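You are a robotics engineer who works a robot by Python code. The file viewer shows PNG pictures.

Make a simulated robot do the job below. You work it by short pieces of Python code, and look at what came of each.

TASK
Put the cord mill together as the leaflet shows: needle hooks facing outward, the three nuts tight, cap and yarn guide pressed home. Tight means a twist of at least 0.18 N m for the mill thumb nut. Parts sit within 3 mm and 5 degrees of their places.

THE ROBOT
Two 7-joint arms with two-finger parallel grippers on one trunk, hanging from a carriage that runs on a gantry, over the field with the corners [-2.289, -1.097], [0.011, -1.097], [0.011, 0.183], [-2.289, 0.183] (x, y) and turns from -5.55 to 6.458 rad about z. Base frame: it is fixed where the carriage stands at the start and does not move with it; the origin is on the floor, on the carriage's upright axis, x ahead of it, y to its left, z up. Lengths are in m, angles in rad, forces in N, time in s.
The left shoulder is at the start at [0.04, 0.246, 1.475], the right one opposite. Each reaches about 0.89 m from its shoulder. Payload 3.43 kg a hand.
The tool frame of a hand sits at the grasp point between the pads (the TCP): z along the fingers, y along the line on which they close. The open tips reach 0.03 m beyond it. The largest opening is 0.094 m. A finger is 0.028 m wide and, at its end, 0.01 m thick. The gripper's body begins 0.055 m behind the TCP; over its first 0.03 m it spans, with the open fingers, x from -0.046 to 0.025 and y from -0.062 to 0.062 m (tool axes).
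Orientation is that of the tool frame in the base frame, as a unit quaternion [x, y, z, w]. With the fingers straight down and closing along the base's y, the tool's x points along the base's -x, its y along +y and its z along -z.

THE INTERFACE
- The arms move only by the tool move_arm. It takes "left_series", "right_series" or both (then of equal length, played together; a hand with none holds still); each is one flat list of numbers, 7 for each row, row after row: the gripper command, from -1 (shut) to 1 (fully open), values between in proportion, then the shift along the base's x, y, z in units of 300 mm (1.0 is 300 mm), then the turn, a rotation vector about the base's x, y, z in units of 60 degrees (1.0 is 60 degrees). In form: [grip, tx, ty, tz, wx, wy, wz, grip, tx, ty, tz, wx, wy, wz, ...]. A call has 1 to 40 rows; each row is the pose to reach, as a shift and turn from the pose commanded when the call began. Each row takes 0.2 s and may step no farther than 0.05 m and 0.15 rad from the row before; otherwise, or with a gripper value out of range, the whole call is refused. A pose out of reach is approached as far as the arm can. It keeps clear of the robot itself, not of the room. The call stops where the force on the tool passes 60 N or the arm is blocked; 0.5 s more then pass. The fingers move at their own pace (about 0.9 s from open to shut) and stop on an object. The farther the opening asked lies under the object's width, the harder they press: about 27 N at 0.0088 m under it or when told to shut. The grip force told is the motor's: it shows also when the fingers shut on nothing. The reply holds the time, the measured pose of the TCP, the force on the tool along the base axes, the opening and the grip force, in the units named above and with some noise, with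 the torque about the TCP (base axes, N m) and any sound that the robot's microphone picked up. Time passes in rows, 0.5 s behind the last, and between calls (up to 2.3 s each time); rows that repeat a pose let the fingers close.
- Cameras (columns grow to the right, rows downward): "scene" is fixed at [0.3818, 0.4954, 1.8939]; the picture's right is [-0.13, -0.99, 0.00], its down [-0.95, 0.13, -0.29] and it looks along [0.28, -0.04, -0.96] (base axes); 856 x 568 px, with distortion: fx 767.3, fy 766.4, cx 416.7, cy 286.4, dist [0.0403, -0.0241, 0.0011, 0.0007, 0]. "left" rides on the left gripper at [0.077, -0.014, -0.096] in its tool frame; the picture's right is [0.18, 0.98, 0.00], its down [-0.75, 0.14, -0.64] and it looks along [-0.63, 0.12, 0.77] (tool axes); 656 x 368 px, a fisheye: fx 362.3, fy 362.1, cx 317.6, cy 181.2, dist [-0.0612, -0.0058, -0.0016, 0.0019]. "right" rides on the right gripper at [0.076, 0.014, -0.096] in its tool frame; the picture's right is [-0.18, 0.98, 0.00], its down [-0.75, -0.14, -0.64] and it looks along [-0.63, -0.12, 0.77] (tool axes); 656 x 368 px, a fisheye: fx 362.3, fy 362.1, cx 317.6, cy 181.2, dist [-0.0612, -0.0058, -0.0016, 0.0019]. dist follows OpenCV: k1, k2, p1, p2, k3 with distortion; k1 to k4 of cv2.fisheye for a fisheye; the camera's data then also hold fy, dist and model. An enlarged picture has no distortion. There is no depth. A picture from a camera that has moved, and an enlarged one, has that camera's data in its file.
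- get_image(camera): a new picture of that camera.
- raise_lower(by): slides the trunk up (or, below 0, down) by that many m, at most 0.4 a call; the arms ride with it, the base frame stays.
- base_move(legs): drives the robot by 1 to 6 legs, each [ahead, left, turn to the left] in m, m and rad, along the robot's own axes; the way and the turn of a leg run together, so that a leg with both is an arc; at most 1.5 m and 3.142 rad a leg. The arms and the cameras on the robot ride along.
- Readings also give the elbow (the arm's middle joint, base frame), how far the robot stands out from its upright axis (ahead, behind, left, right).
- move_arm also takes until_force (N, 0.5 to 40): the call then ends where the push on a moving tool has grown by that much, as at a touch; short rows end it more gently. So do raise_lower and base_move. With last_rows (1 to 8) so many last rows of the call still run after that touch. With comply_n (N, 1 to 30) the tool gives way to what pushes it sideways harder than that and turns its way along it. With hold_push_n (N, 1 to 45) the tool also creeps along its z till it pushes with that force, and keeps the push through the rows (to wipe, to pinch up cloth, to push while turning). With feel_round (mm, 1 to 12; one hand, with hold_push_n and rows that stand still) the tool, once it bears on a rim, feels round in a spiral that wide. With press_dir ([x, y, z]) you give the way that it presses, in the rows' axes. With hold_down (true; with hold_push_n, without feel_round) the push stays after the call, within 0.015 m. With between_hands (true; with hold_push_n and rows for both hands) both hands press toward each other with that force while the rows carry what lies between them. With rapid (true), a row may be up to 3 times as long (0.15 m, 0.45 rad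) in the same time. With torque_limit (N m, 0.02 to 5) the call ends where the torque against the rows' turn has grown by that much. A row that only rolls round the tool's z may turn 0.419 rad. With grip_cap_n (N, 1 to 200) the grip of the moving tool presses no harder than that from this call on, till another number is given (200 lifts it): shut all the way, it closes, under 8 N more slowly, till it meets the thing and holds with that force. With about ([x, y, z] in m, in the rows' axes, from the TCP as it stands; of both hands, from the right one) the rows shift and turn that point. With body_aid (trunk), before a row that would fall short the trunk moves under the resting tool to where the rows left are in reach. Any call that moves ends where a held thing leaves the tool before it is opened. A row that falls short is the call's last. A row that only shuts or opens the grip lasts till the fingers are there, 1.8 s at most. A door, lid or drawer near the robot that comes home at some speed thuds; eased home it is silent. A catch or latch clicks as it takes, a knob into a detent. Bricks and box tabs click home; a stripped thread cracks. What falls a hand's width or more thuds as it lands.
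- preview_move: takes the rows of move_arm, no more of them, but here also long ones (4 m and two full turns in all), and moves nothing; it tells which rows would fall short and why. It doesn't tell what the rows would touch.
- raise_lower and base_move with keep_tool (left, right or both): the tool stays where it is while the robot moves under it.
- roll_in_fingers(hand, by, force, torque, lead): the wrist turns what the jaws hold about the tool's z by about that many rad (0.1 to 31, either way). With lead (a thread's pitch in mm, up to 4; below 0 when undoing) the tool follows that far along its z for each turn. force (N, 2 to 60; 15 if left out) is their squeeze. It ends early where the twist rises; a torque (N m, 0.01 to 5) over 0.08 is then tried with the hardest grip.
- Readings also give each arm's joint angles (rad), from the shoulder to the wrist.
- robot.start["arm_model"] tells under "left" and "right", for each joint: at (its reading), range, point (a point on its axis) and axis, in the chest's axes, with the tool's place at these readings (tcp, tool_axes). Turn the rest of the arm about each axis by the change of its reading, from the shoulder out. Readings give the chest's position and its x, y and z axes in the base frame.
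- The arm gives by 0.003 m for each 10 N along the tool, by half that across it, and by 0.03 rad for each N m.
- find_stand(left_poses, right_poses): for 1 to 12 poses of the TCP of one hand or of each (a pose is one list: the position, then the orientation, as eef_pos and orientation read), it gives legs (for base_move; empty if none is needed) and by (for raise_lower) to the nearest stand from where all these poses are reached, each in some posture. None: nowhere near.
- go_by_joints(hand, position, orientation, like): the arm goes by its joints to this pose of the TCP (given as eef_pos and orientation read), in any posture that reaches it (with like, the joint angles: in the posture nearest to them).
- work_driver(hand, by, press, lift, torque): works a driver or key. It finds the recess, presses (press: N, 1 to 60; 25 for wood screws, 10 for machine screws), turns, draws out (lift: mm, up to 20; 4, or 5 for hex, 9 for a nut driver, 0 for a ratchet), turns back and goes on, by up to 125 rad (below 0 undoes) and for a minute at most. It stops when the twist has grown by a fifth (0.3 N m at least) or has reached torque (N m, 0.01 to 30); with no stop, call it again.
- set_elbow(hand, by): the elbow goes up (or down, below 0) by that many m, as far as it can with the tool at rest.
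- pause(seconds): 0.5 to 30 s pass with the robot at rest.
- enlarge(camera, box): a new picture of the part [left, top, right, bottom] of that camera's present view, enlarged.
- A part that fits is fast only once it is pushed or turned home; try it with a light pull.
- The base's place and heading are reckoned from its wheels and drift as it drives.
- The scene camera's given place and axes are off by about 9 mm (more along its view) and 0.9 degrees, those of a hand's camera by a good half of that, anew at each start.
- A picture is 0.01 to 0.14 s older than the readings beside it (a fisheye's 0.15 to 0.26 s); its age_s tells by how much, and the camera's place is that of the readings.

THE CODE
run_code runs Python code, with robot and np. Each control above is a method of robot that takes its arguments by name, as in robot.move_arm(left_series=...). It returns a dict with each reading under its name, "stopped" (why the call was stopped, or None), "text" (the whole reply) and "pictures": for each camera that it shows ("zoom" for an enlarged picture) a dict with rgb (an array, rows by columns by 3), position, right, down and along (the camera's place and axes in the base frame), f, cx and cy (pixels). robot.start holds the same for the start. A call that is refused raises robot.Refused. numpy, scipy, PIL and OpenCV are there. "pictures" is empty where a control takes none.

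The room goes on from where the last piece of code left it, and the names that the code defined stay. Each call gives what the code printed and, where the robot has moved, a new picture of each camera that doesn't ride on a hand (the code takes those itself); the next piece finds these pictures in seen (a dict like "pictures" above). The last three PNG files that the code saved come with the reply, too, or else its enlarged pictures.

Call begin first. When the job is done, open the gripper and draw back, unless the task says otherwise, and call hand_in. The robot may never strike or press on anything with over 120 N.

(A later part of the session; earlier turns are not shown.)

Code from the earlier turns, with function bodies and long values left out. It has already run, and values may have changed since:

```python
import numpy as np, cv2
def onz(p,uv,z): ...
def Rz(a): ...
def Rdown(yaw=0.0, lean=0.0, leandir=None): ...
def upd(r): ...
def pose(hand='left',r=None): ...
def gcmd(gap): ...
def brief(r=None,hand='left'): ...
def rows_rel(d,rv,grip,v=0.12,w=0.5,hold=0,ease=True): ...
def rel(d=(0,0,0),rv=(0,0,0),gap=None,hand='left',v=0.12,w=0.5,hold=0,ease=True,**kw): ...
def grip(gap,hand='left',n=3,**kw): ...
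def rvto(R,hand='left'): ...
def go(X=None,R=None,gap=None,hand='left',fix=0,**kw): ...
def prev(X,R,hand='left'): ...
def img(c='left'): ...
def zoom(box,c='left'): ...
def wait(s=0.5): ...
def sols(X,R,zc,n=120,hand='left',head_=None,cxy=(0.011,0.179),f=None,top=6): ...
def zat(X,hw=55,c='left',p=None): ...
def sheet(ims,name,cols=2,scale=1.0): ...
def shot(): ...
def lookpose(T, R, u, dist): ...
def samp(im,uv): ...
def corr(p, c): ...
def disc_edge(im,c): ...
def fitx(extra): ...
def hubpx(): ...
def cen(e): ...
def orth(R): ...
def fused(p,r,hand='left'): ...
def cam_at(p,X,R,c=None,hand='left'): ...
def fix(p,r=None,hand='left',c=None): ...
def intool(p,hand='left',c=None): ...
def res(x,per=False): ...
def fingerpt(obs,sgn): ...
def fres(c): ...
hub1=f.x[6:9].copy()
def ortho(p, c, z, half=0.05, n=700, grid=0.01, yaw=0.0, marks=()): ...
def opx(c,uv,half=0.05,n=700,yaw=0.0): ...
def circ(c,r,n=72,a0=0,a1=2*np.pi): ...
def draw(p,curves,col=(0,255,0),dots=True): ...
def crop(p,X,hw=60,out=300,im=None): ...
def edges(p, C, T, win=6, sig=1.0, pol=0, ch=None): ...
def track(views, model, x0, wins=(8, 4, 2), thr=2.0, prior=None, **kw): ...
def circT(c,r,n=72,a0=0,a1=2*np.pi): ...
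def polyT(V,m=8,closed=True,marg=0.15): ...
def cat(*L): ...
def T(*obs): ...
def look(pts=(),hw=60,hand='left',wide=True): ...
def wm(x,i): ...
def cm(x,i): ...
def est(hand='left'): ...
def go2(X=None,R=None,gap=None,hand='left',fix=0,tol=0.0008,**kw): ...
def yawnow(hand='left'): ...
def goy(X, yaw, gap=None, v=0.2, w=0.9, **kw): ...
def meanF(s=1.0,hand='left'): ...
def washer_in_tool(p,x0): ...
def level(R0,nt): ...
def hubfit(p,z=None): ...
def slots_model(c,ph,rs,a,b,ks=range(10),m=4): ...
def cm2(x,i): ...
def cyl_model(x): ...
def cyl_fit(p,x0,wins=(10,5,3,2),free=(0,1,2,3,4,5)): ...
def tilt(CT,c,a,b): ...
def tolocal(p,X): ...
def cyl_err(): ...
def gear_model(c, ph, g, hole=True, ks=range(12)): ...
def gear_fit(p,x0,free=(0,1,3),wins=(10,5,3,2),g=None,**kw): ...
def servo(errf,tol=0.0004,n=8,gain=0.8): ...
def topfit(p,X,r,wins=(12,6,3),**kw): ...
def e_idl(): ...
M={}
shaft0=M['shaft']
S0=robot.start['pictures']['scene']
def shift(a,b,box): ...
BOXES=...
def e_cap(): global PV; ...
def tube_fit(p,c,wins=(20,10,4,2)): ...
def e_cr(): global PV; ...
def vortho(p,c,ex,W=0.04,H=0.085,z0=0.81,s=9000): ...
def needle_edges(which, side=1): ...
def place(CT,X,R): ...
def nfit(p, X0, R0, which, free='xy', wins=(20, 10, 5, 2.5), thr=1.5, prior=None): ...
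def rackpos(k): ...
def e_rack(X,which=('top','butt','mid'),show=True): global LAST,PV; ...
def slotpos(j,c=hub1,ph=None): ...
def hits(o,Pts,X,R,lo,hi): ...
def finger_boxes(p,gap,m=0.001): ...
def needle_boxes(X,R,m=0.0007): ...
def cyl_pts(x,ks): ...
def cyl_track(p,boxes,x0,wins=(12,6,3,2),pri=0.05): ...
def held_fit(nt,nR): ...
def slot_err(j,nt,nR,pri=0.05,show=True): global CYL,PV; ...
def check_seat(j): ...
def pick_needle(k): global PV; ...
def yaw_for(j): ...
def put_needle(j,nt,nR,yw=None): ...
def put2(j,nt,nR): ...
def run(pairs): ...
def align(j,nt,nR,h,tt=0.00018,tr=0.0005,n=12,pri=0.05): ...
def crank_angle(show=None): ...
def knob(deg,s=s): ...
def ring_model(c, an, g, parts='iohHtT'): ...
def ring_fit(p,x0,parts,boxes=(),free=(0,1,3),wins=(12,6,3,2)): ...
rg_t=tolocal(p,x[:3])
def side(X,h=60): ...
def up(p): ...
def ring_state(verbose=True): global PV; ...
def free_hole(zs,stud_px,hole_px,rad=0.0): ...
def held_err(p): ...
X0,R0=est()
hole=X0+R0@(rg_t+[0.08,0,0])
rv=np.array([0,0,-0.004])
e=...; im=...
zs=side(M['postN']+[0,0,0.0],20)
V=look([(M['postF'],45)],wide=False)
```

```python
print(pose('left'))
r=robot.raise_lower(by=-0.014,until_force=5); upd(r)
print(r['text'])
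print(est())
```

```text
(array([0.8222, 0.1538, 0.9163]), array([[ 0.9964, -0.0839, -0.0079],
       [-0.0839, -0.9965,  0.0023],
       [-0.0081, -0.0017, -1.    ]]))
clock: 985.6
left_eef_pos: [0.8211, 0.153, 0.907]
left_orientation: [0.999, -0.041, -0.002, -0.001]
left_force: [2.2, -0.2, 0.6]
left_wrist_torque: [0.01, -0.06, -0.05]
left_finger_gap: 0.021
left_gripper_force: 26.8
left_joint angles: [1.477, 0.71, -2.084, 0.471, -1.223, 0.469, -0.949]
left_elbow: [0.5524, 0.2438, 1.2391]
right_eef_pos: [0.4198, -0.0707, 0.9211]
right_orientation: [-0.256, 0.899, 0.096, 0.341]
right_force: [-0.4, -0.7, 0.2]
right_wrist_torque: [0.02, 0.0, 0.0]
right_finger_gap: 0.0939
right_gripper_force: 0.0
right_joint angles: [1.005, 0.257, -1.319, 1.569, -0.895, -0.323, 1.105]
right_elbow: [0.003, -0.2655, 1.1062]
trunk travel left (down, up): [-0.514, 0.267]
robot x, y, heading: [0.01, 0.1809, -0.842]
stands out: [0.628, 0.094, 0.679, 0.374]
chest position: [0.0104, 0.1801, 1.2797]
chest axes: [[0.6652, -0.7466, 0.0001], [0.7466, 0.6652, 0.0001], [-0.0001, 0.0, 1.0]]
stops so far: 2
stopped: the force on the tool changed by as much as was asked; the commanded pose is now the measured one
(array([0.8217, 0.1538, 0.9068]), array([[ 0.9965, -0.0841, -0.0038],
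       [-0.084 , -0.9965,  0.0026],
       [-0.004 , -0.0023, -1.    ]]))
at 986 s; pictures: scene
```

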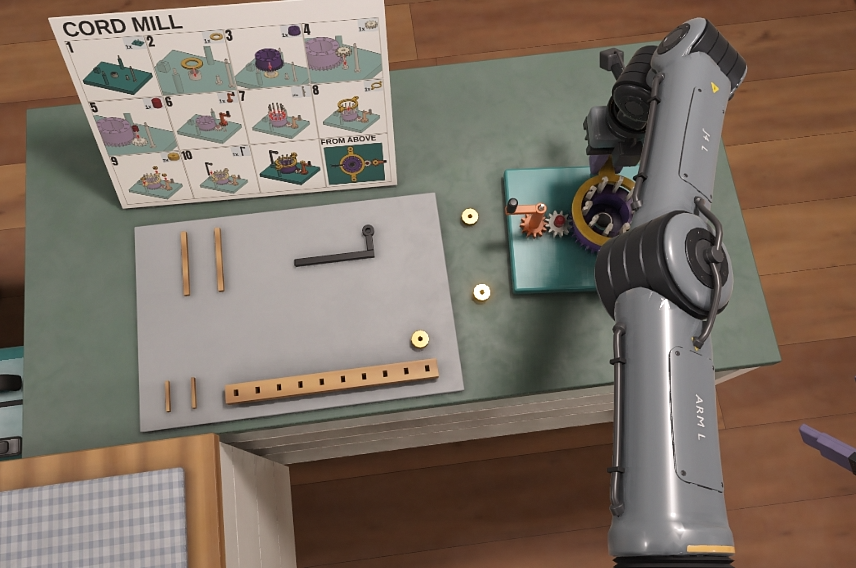

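```python
import glob, re
import ast
SRC={}
for f in sorted(glob.glob('h*.py'), key=lambda s:int(re.findall(r'\d+',s)[0])):
    s=open(f).read()
    for n in ast.parse(s).body:
        if isinstance(n,ast.FunctionDef): SRC[n.name]=ast.get_source_segment(s,n)
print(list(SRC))
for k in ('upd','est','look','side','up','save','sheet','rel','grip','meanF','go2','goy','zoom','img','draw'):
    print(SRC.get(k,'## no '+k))
```

```text
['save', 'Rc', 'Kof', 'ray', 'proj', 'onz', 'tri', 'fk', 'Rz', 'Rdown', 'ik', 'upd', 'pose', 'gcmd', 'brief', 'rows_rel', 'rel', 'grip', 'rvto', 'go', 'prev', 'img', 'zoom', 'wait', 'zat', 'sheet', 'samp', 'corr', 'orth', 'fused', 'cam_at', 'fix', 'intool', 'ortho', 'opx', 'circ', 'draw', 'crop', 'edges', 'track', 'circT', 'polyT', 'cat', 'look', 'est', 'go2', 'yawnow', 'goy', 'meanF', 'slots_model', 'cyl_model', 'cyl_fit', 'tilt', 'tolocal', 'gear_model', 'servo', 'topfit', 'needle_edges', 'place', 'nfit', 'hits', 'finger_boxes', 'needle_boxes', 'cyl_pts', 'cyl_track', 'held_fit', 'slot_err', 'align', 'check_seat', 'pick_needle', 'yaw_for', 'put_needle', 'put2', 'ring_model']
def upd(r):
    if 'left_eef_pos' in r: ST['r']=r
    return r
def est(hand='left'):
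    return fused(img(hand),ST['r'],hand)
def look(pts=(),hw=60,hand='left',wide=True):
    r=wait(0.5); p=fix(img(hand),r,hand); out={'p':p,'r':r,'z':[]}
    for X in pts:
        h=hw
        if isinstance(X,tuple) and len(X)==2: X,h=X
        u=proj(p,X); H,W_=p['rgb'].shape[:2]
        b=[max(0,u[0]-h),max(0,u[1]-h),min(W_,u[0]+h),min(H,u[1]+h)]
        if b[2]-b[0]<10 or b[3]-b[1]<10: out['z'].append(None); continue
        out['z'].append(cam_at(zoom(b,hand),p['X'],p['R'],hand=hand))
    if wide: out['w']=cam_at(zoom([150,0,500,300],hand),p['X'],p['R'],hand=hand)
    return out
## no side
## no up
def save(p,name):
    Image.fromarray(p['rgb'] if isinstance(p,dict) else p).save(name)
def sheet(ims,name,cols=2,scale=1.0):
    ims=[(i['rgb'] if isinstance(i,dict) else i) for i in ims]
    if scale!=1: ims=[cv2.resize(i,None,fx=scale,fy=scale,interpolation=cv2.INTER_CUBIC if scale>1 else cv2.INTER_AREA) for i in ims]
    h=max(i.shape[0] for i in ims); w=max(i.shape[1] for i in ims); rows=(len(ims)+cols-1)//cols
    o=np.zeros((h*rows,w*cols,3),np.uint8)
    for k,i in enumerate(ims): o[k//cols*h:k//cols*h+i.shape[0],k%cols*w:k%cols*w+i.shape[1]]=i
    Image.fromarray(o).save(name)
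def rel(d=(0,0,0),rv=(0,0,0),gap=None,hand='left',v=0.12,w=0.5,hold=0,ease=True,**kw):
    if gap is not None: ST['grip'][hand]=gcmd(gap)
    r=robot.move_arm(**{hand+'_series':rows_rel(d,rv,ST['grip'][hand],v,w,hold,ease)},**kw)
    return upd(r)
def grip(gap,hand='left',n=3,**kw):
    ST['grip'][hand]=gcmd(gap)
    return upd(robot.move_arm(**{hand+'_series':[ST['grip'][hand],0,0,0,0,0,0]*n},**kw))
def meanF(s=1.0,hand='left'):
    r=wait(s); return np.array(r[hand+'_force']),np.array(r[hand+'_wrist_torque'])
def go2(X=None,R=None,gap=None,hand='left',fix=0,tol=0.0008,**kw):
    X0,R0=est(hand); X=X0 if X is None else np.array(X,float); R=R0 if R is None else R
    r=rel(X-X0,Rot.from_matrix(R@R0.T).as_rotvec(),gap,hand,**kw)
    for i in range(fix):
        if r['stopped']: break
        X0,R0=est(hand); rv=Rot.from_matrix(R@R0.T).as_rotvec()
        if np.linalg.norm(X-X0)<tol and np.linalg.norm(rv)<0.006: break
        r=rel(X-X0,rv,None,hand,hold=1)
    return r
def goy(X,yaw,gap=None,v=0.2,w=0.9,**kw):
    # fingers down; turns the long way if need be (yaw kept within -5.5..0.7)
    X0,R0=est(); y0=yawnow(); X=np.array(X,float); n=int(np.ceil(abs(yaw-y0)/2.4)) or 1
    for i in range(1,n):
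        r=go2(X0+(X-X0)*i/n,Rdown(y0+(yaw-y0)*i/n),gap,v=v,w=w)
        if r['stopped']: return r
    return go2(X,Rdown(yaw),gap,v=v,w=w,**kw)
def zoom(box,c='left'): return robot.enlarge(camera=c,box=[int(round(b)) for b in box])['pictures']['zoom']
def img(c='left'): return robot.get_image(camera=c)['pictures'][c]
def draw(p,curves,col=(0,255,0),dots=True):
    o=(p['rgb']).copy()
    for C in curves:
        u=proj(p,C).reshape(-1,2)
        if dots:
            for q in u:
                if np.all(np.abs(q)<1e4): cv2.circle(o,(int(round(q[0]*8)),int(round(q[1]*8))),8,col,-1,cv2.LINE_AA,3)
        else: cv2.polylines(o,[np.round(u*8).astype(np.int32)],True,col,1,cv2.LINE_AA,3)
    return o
at 986 s; pictures: none, as the robot has not moved
```

```python
a=side(M['postN']+[0,0,-0.012],40); b=side(M['postF']+[0,0,-0.012],40); c=side(np.r_[hub1[:2],0.885],110)
V=look([(M['postN'],50),(M['postF'],60)])
sheet([up(a),up(b),up(c),V['w']],'a.png',cols=2)
print(a['rgb'].shape,V['w']['rgb'].shape); print(brief())
```

```text
(656, 656, 3) (656, 656, 3)
t986.1 X[0.8211 0.153  0.9069] yaw175.2 z[-0.006  0.004 -1.   ] F[-0.2, 0.4, 0.4] T[-0.01, -0.04, -0.02] gap0.021 gf27.3 q[ 1.48  0.7  -2.09  0.46 -1.22  0.48 -0.95] el[0.55 0.24 1.24] ch1.2798 | stops so far: 2
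at 986 s; pictures: scene, a.png
```

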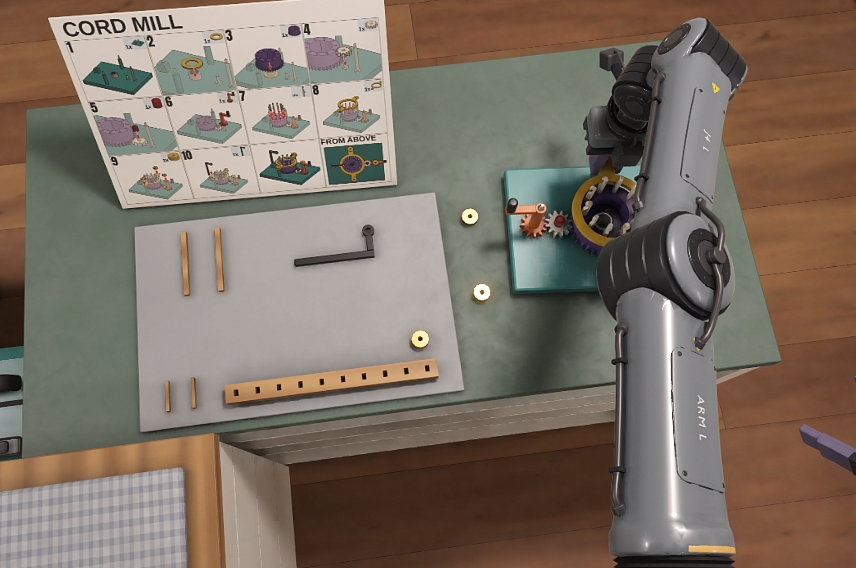

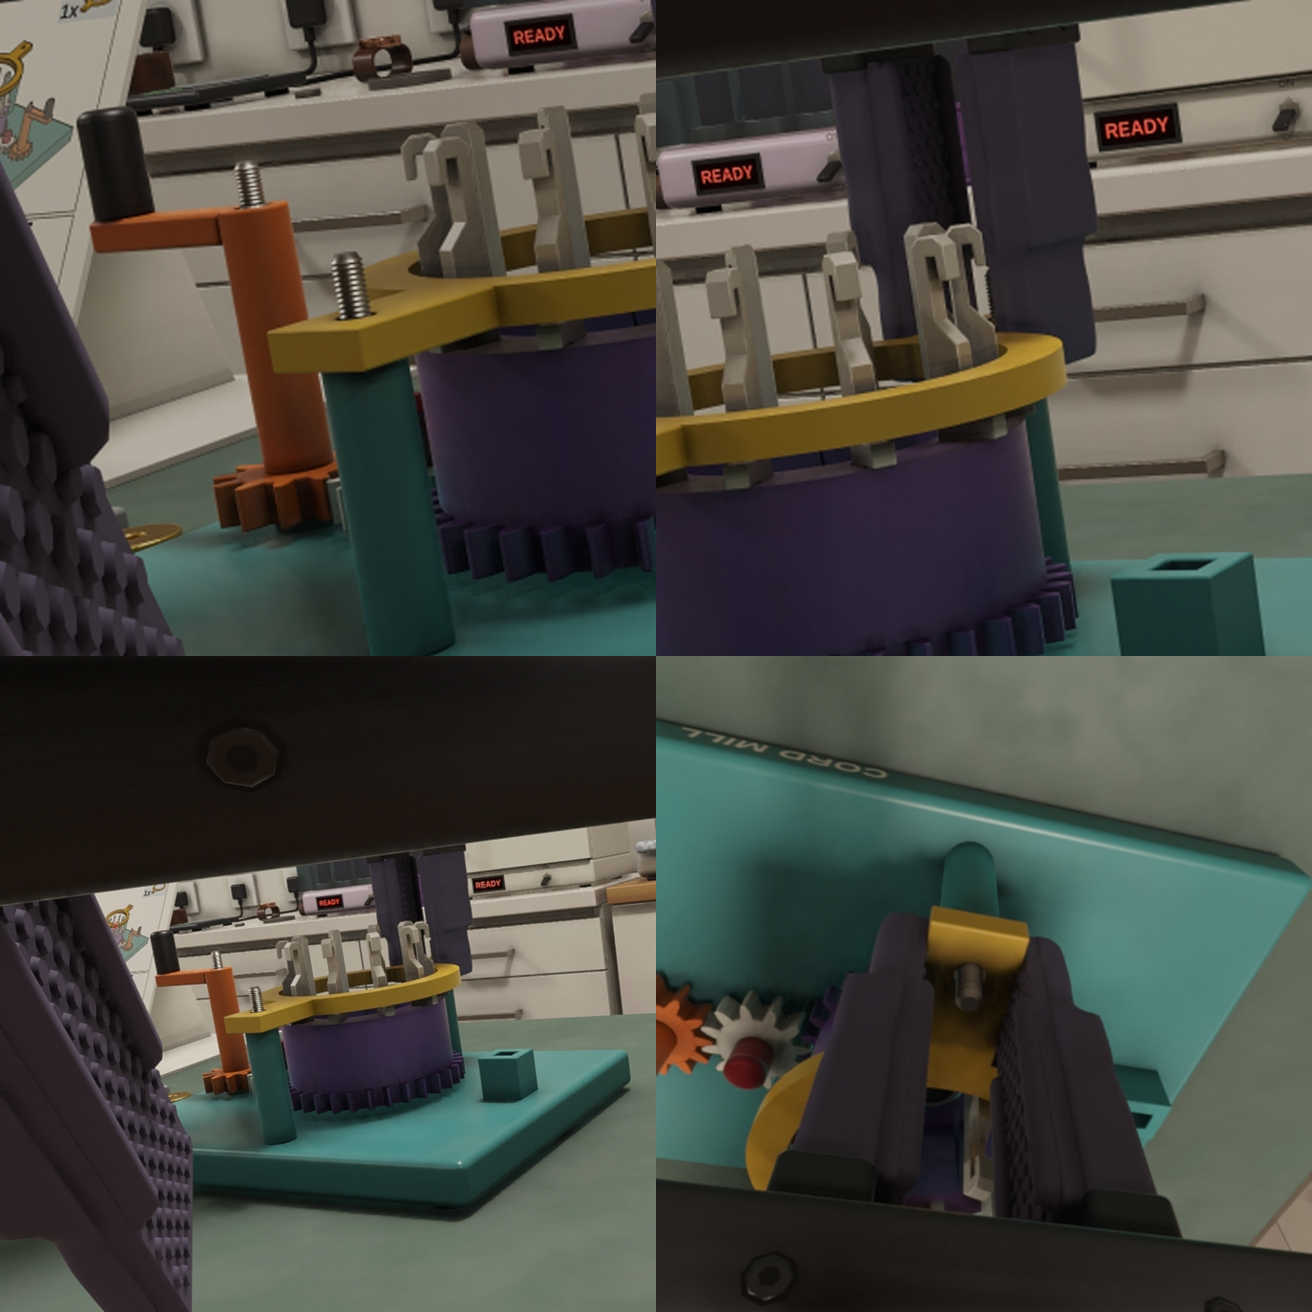

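```python
r=grip(0.029,n=4); print(brief())
r=upd(robot.raise_lower(by=0.05,until_force=3)); print(brief())
a=side(M['postN']+[0,0,-0.012],30); b=side(M['postF']+[0,0,-0.012],30)
V=look([(M['postF']+[0,0,-0.01],45)])
sheet([up(a),up(b),V['z'][0],V['w']],'a.png',cols=2)
```

```text
t987.3 X[0.8211 0.153  0.9069] yaw175.2 z[-0.006  0.004 -1.   ] F[1.3, -0.4, -0.5] T[-0.04, -0.02, -0.02] gap0.029 gf0.1 q[ 1.48  0.7  -2.09  0.46 -1.22  0.48 -0.95] el[0.55 0.24 1.24] ch1.2798 | left joints allow a turn about the tool's z of: [2.443, -4.014] / stops so far: 2
t991.2 X[0.822  0.153  0.9564] yaw175.2 z[-0.006  0.004 -1.   ] F[0.6, 0.2, -0.3] T[-0.03, 0.0, 0.03] gap0.029 gf0.1 q[ 1.48  0.71 -2.09  0.47 -1.22  0.48 -0.95] el[0.55 0.24 1.29] ch1.3292 | stops so far: 2
at 992 s; pictures: scene, a.png
```

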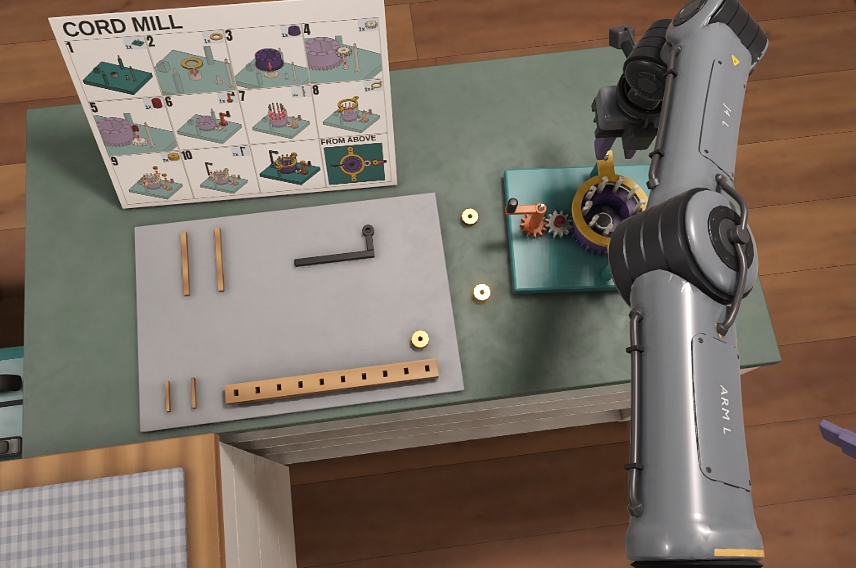

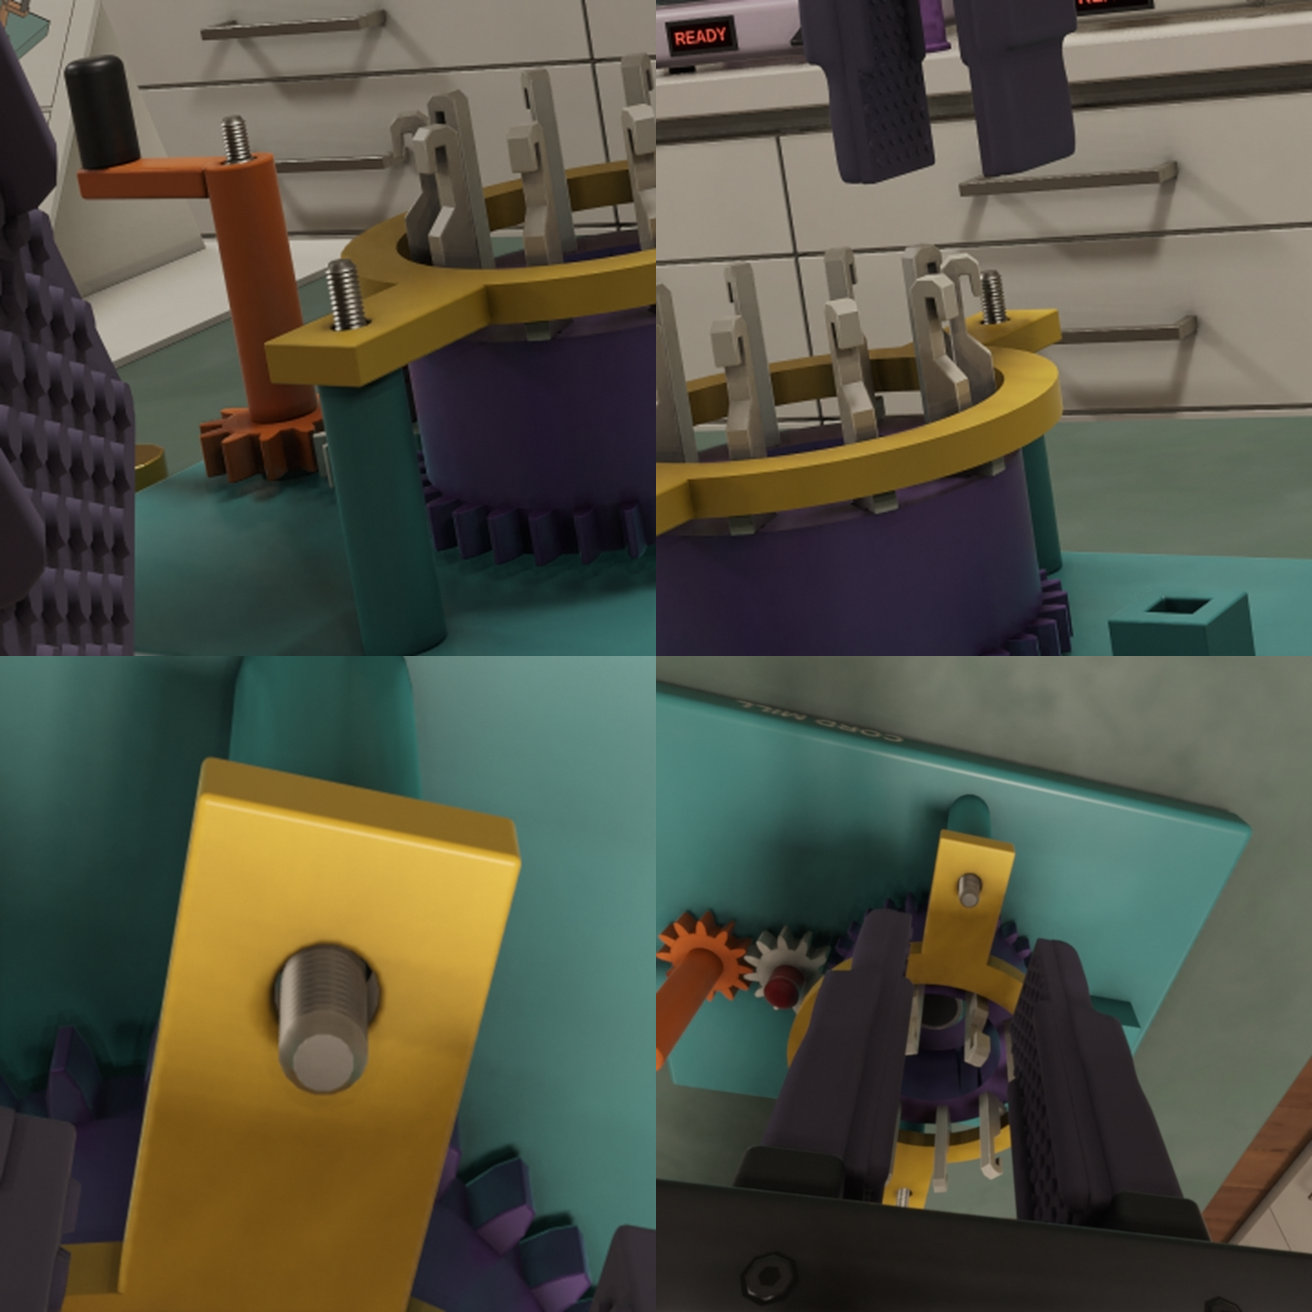

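```python
a=zoom([315,85,395,145],'scene'); b=zoom([115,140,195,205],'scene'); c=zoom([185,138,265,203],'scene'); d=zoom([250,133,330,198],'scene'); e=zoom([318,128,398,193],'scene')
f=zoom([280,210,400,290],'scene')
sheet([a,b,c,d],'a.png',cols=2); sheet([e,f],'b.png',cols=2)
```

```text
at 992 s; pictures: a.png, b.png
```

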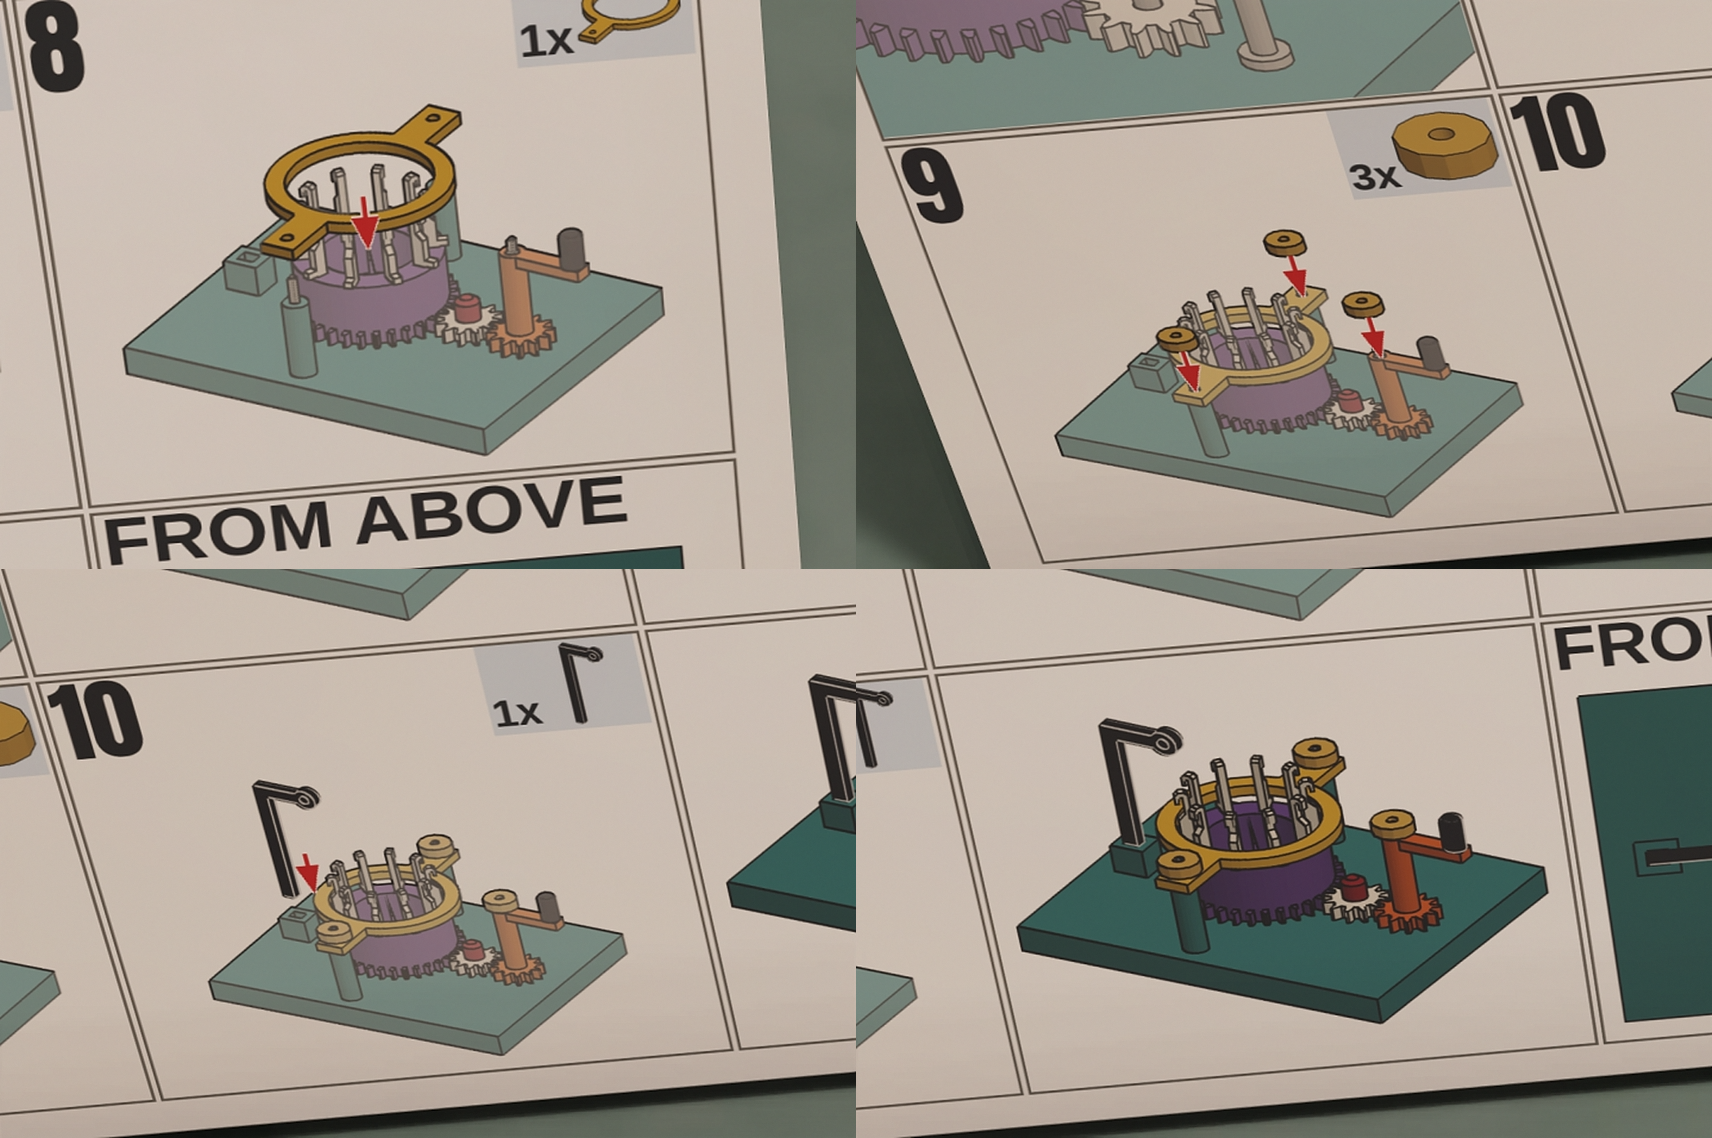

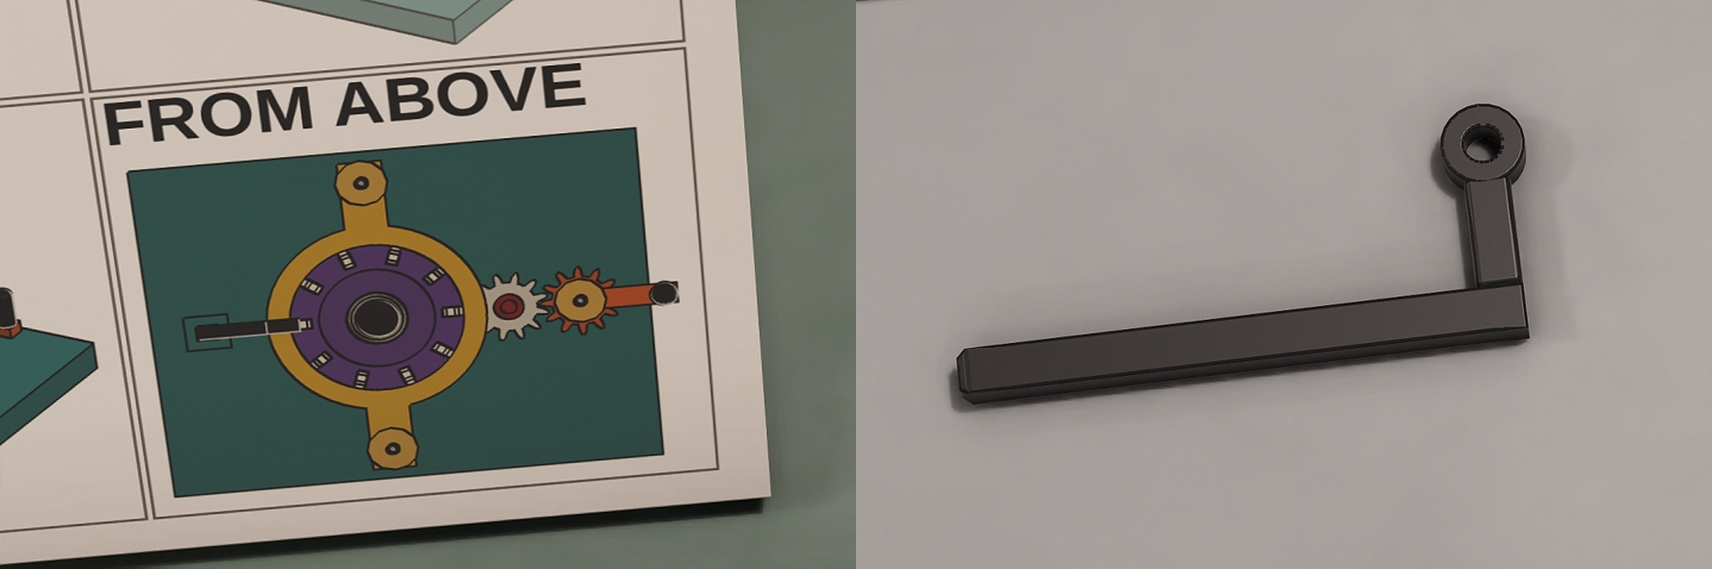

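```python
S1=img('scene')
r=rel([0,0,0.04])
r=goy([0.78,0.27,1.0],-1.6,gap=0.04); print(brief())
r=goy([0.775,0.35,0.93],0.0); print(brief())
N1=np.array([0.79,0.35,0.809])
V=look([(N1,50)]); sheet([V['z'][0],V['w']],'a.png',cols=2)
```

```text
t996.6 X[0.7805 0.2699 1.0006] yaw-91.8 z[-0.001 -0.001 -1.   ] F[-0.1, 0.4, 0.4] T[0.0, 0.01, 0.01] gap0.0401 gf0.0 q[ 1.51  1.25 -1.73  1.12 -1.37  0.08  0.69] el[0.54 0.42 1.32] ch1.3364 | left joints allow a turn about the tool's z of: [3.84, -2.269] / stops so far: 2
t1000.6 X[0.7775 0.3353 0.9522] yaw-1.1 z[-0.017 -0.088 -0.996] F[-14.9, -16.4, 51.1] T[-1.95, 0.71, -0.53] gap0.044 gf10.9 q[ 1.2   1.37 -1.52  1.09 -1.23  0.16  2.12] el[0.53 0.46 1.3 ] ch1.3373 | left joints allow a turn about the tool's z of: [5.236, -0.873] / stops so far: 2
at 1001 s; pictures: scene, a.png
```

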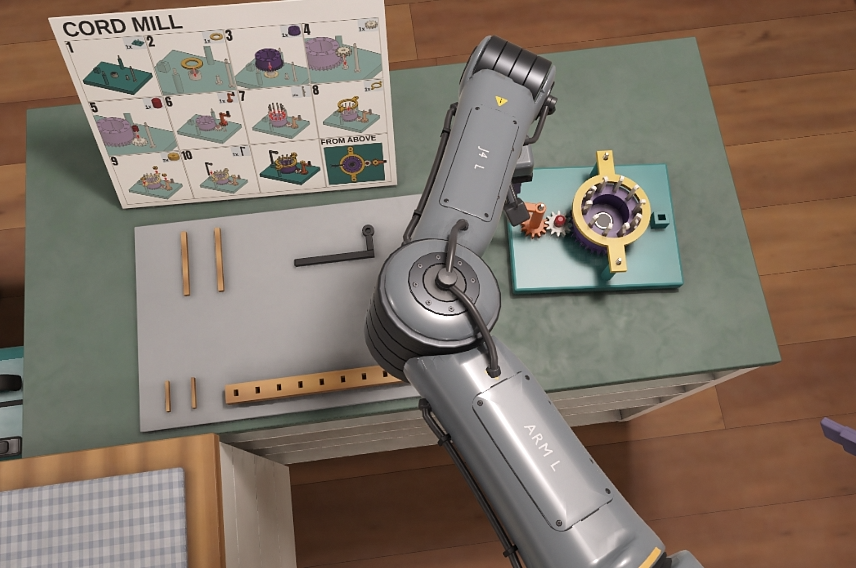

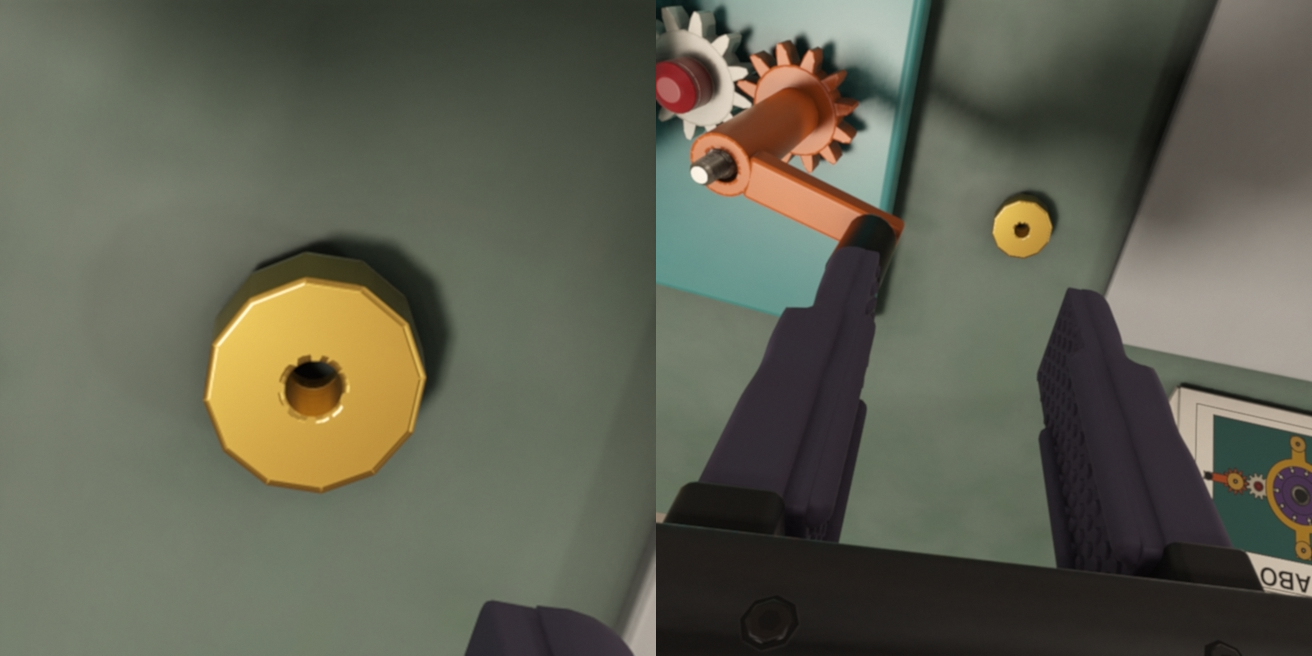

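```python
r=rel([0,0,0.06],v=0.08,hold=2); print(brief())
print(meanF(1.0))
S2=img('scene'); print(BOXES)
for b in BOXES: 
    try: print(shift(S0,S2,b), shift(S1,S2,b))
    except Exception as e: print(b,e)
```

```text
t1003.1 X[0.7743 0.3505 0.9893] yaw0.0 z[-0.002 -0.002 -1.   ] F[-0.8, 0.6, -0.3] T[-0.04, 0.0, 0.0] gap0.0403 gf0.1 q[ 1.27  1.4  -1.48  1.14 -1.37  0.04  2.15] el[0.52 0.47 1.32] ch1.3374 | left joints allow a turn about the tool's z of: [5.236, -0.873] / stops so far: 2
(array([ 0. , -0.2,  0.3]), array([0.03, 0.03, 0.02]))
{'cFL': (494, 160, 520, 185), 'cNL': (502, 280, 528, 303), 'cNR': (668, 275, 694, 298), 'cFR': (655, 155, 680, 178), 'sock': (645, 205, 675, 234), 'nut2': (468, 279, 496, 306), 'nut3': (456, 203, 484, 230), 'leaf': (370, 165, 405, 195)}
cFL string index out of range
cNL string index out of range
cNR string index out of range
cFR string index out of range
sock slice indices must be integers or None or have an __index__ method
nut2 slice indices must be integers or None or have an __index__ method
nut3 slice indices must be integers or None or have an __index__ method
leaf slice indices must be integers or None or have an __index__ method
at 1004 s; pictures: scene
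```

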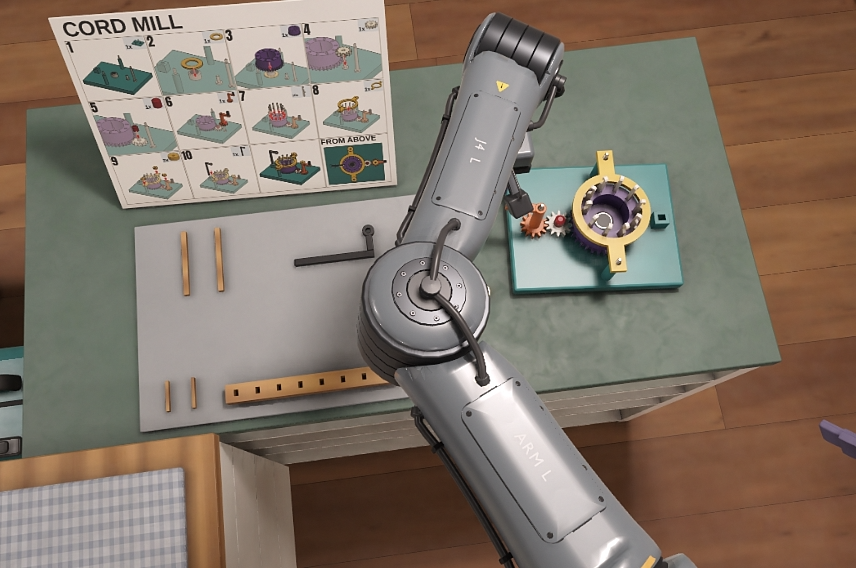

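```python
for k,b in BOXES.items():
    try: print(k,np.round(shift(S0,S2,b),2), np.round(shift(S1,S2,b),2))
    except Exception as e: print(k,e)
V=look([(shaft0+[0,0.02,-0.01],70),(N1,30)]); 
print(topfit(V['z'][0],shaft0,0.002), shaft0)
sheet([V['z'][0],V['z'][1],V['w'],up(side(shaft0+[0,0.01,-0.04],45))],'a.png',cols=2)
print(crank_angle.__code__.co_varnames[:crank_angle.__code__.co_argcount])
```

```text
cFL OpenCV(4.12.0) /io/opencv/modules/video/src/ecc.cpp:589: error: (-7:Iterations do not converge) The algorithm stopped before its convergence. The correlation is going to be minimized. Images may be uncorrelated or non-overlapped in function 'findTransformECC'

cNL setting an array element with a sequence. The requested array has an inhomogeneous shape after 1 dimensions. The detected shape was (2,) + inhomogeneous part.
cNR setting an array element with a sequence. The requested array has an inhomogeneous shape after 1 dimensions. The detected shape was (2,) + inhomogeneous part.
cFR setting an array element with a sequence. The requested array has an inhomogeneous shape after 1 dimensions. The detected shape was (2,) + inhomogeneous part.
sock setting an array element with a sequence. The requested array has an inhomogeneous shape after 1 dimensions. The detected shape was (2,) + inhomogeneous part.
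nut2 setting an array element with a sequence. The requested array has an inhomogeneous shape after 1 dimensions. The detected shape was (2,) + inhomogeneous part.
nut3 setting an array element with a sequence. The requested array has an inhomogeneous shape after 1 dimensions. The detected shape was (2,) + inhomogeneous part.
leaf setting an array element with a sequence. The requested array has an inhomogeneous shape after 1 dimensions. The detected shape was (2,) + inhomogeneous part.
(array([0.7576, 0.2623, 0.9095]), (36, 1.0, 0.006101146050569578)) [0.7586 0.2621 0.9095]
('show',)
at 1005 s; pictures: scene, a.png
```

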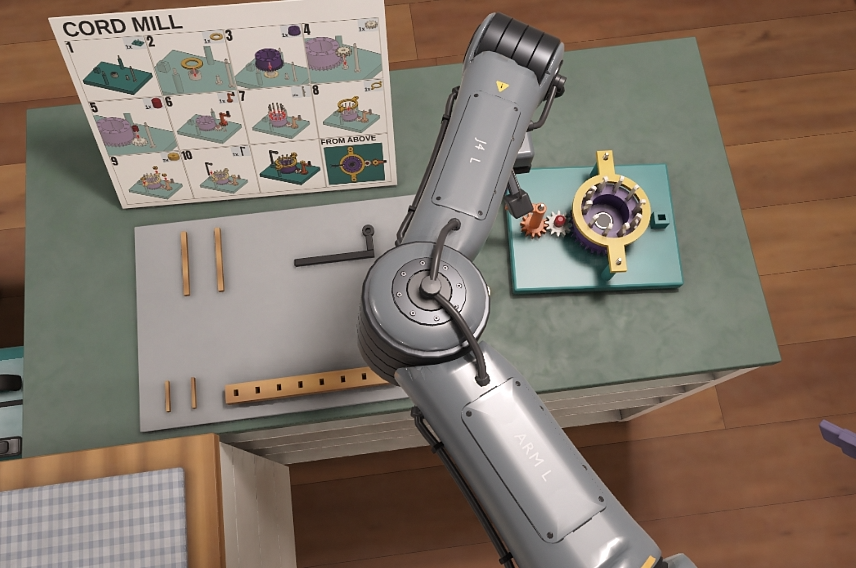

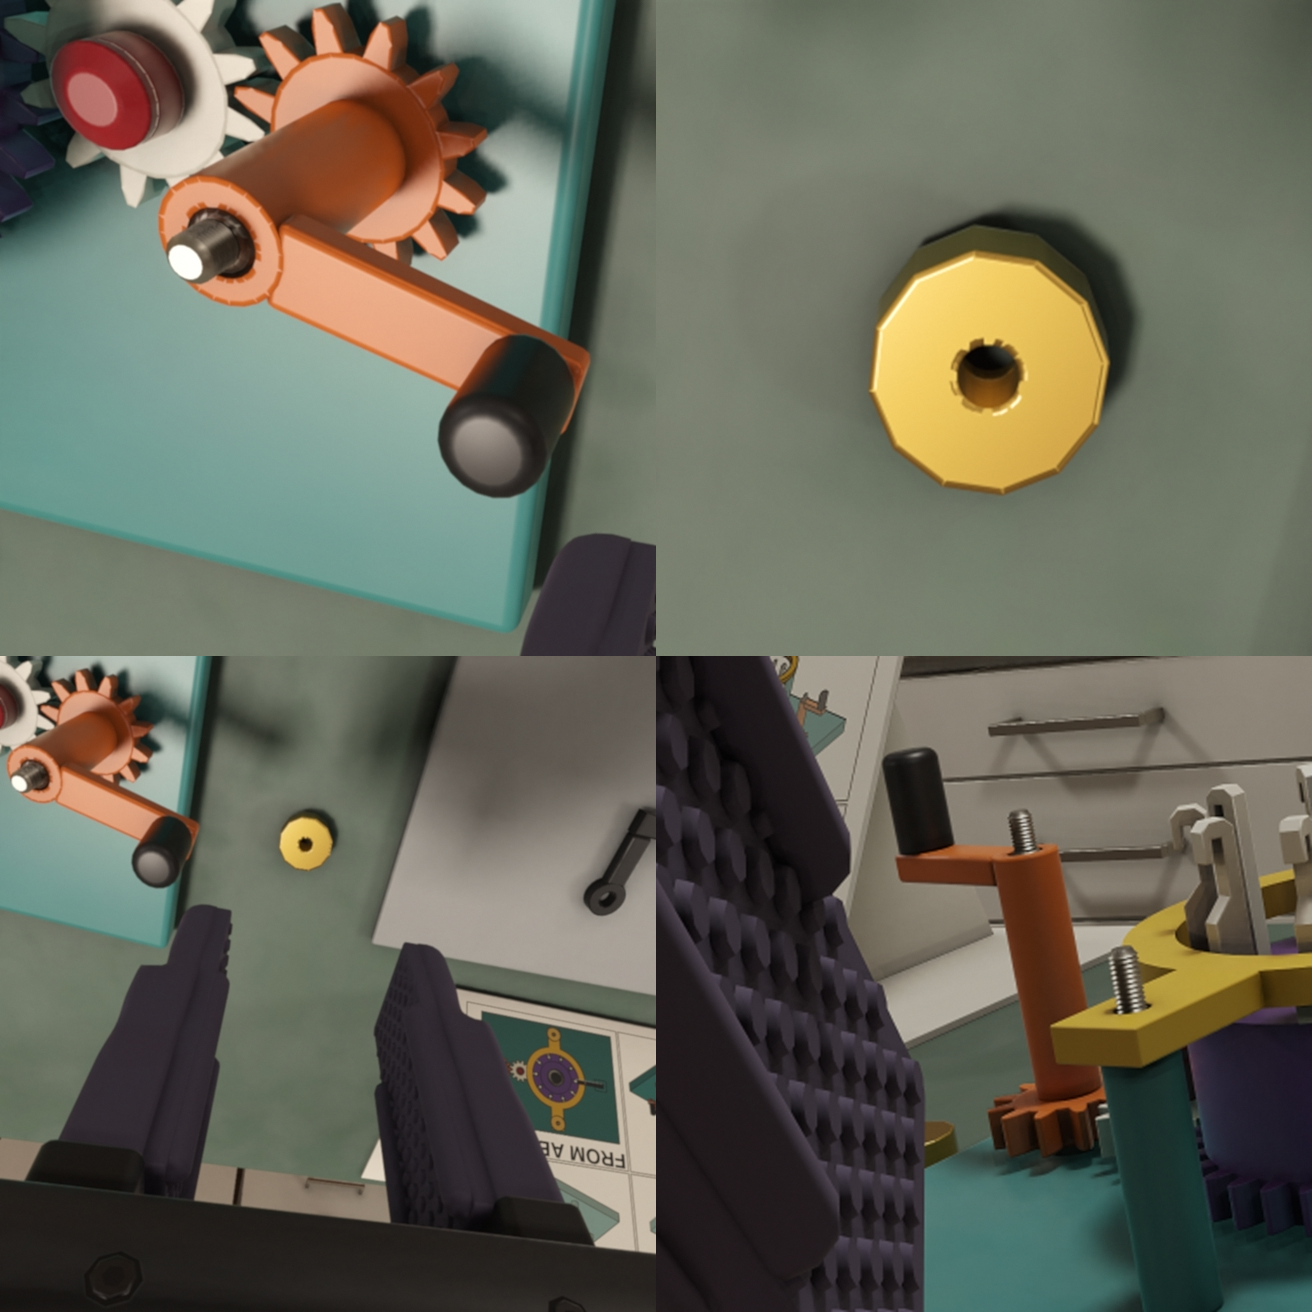

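```python
for k,b in BOXES.items():
    try: print(k,shift(S0,S2,b), shift(S1,S2,b))
    except Exception as e: print(k,'n/a')
try: print('crank',crank_angle())
except Exception as e: print(e)
code='''
def nut_model(c,a,Rv=0.0125,rh=0.003,hole=True):
    an=a+np.arange(12)*np.pi/6; V=np.array(c)+Rv*np.c_[np.cos(an),np.sin(an),0*an]
    return cat(polyT(V,4,True,0.22),circT(c,rh,16)) if hole else polyT(V,4,True,0.22)
'''
exec(code); open('h20.py','w').write(code)
p=V['z'][1]
vs=np.array([(976-656,252),(1040-656,262),(1089-656,304),(1109-656,364),(1099-656,425),(1062-656,472),(1002-656,492),(940-656,481),(891-656,444),(870-656,391),(877-656,330),(915-656,280)],float)
for z in (0.808,0.809,0.81):
    W=onz(p,vs,z); c=W.mean(0); d=W-c; print(z,c,np.linalg.norm(d,axis=1).round(4),np.degrees(np.arctan2(d[:,1],d[:,0]))%30)
print(onz(p,np.array([976-656,226.]),0.8),onz(p,np.array([976-656,252.]),0.808),onz(p,np.array([976-656,252.]),0.81))
```

```text
cFL n/a
cNL (array([-0.0054, -0.0832], dtype=float32), 0.998) (array([ 0.1719, -0.1943], dtype=float32), 0.961)
cNR n/a
cFR n/a
sock (array([0.4103, 0.0455], dtype=float32), 0.891) (array([-4.061 ,  1.5016], dtype=float32), 0.275)
nut2 (array([1.4768, 0.3736], dtype=float32), 0.246) (array([1.4717, 0.8077], dtype=float32), 0.303)
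nut3 (array([-2.6487, -0.3337], dtype=float32), 0.373) (array([-2.4344, -0.2622], dtype=float32), 0.378)
leaf (array([ 0.0156, -0.0124], dtype=float32), 0.999) (array([0.001 , 0.0084], dtype=float32), 1.0)
crank (np.float64(-10.940088647658504), 5.0, array([[[ 51,  42,  63],
        [ 52,  43,  63],
        [ 50,  41,  61],
        ...,
        [ 93,  99,  85],
        [ 98, 103,  89],
        [100, 105,  91]],

       [[ 50,  42,  61],
        [ 51,  41,  61],
        [ 50,  41,  60],
        ...,
        [ 97, 103,  89],
        [ 98, 104,  90],
        [ 99, 104,  90]],

       [[ 50,  42,  61],
        [ 50,  41,  60],
        [ 49,  40,  59],
        ...,
        [ 94, 101,  87],
        [ 97, 103,  89],
        [100, 105,  90]],

       ...,

       [[118, 129, 110],
        [119, 130, 110],
        [117, 129, 109],
        ...,
        [ 50,  44,  50],
        [ 51,  44,  51],
        [ 51,  43,  50]],

       [[119, 130, 111],
        [118, 129, 109],
        [119, 130, 110],
        ...,
        [ 53,  45,  52],
        [ 53,  45,  53],
        [ 52,  44,  53]],

       [[120, 129, 111],
        [119, 129, 109],
        [120, 130, 110],
        ...,
        [ 53,  45,  52],
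        [ 50,  42,  50],
        [ 52,  43,  52]]], shape=(656, 656, 3), dtype=uint8), {'position': array([0.7022, 0.3358, 1.076 ]), 'right': array([-0.1901,  0.9818,  0.0018]), 'down': array([0.7506, 0.1441, 0.6448]), 'along': array([ 0.6328,  0.1239, -0.7643]), 'f': 1102.4, 'cx': 825.7, 'cy': 793.7, 'age_s': 0.163, 'rgb': array([[[ 51,  42,  63],
        [ 52,  43,  63],
        [ 50,  41,  61],
        ...,
        [ 93,  99,  85],
        [ 98, 103,  89],
        [100, 105,  91]],

       [[ 50,  42,  61],
        [ 51,  41,  61],
        [ 50,  41,  60],
        ...,
        [ 97, 103,  89],
        [ 98, 104,  90],
        [ 99, 104,  90]],

       [[ 50,  42,  61],
        [ 50,  41,  60],
        [ 49,  40,  59],
        ...,
        [ 94, 101,  87],
        [ 97, 103,  89],
        [100, 105,  90]],

       ...,

       [[118, 129, 110],
        [119, 130, 110],
        [117, 129, 109],
        ...,
        [ 50,  44,  50],
        [ 51,  44,  51],
        [ 51,  43,  50]],

       [[119, 130, 111],
        [118, 129, 109],
        [119, 130, 110],
        ...,
        [ 53,  45,  52],
        [ 53,  45,  53],
        [ 52,  44,  53]],

       [[120, 129, 111],
        [119, 129, 109],
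        [120, 130, 110],
        ...,
        [ 53,  45,  52],
        [ 50,  42,  50],
        [ 52,  43,  52]]], shape=(656, 656, 3), dtype=uint8), 'X': array([0.7745, 0.3497, 0.9892]), 'R': array([[-1.    , -0.0003, -0.0028],
       [-0.0003,  1.    , -0.0011],
       [ 0.0028, -0.0011, -1.    ]]), ('g', 1.0): [array([[ 50.8604,  50.6914,  49.7887, ...,  94.1464,  97.1161,  98.817 ],
       [ 50.4028,  50.2716,  49.5393, ...,  94.5019,  97.1994,  98.7071],
       [ 49.7879,  49.7146,  49.2431, ...,  94.5871,  97.1701,  98.6568],
       ...,
       [118.6788, 118.4775, 118.3618, ...,  51.8028,  51.5519,  51.5464],
       [118.9166, 118.7996, 118.8445, ...,  52.2219,  51.8287,  51.716 ],
       [119.3189, 119.1948, 119.2477, ...,  52.4033,  51.8174,  51.7045]], shape=(656, 656)), array([[ 42.0124,  41.7791,  41.2551, ...,  99.7984, 102.5424, 103.9898],
       [ 41.7619,  41.4352,  40.9524, ..., 100.3962, 102.8418, 104.0275],
       [ 41.4345,  41.1687,  40.8231, ..., 100.6432, 103.0036, 104.1935],
       ...,
       [129.6303, 129.5693, 129.6859, ...,  44.4742,  43.9657,  43.6533],
       [129.4523, 129.5467, 129.9684, ...,  44.6357,  44.0028,  43.6295],
       [129.2782, 129.4709, 130.0421, ...,  44.5141,  43.6997,  43.3197]], shape=(656, 656)), array([[ 62.1531,  61.6966,  60.8347, ...,  86.0608,  88.5795,  89.9541],
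       [ 61.4192,  61.0056,  60.2947, ...,  86.6648,  88.8132,  89.8437],
       [ 60.8669,  60.5369,  60.041 , ...,  86.9165,  88.8938,  89.8034],
       ...,
       [110.3773, 109.9791, 109.8337, ...,  51.253 ,  51.126 ,  51.0975],
       [110.2959, 109.9186, 109.9186, ...,  51.7126,  51.6245,  51.7173],
       [110.327 , 109.9084, 109.9172, ...,  51.8121,  51.6147,  51.7942]], shape=(656, 656))]})
0.808 [0.7938 0.3516 0.808 ] [0.013  0.0131 0.0131 0.013  0.0131 0.0132 0.0128 0.0127 0.0131 0.013  0.0129 0.0127] [16.7419 16.5148 16.541  16.8717 17.3635 18.4414 17.0622 15.2093 14.9943 17.737  18.5678 18.5904]
0.809 [0.7935 0.3515 0.809 ] [0.0129 0.013  0.013  0.013  0.0131 0.0131 0.0127 0.0127 0.013  0.013  0.0129 0.0127] [16.7419 16.5148 16.541  16.8717 17.3635 18.4414 17.0622 15.2093 14.9943 17.737  18.5678 18.5904]
0.81 [0.7932 0.3514 0.81  ] [0.0129 0.013  0.013  0.0129 0.013  0.0131 0.0127 0.0126 0.013  0.0129 0.0128 0.0126] [16.7419 16.5148 16.541  16.8717 17.3635 18.4414 17.0622 15.2093 14.9943 17.737  18.5678 18.5904]
[0.7812 0.3477 0.8   ] [0.7814 0.3478 0.808 ] [0.7808 0.3477 0.81  ]
at 1005 s; pictures: scene, 2171_zoom.png
```

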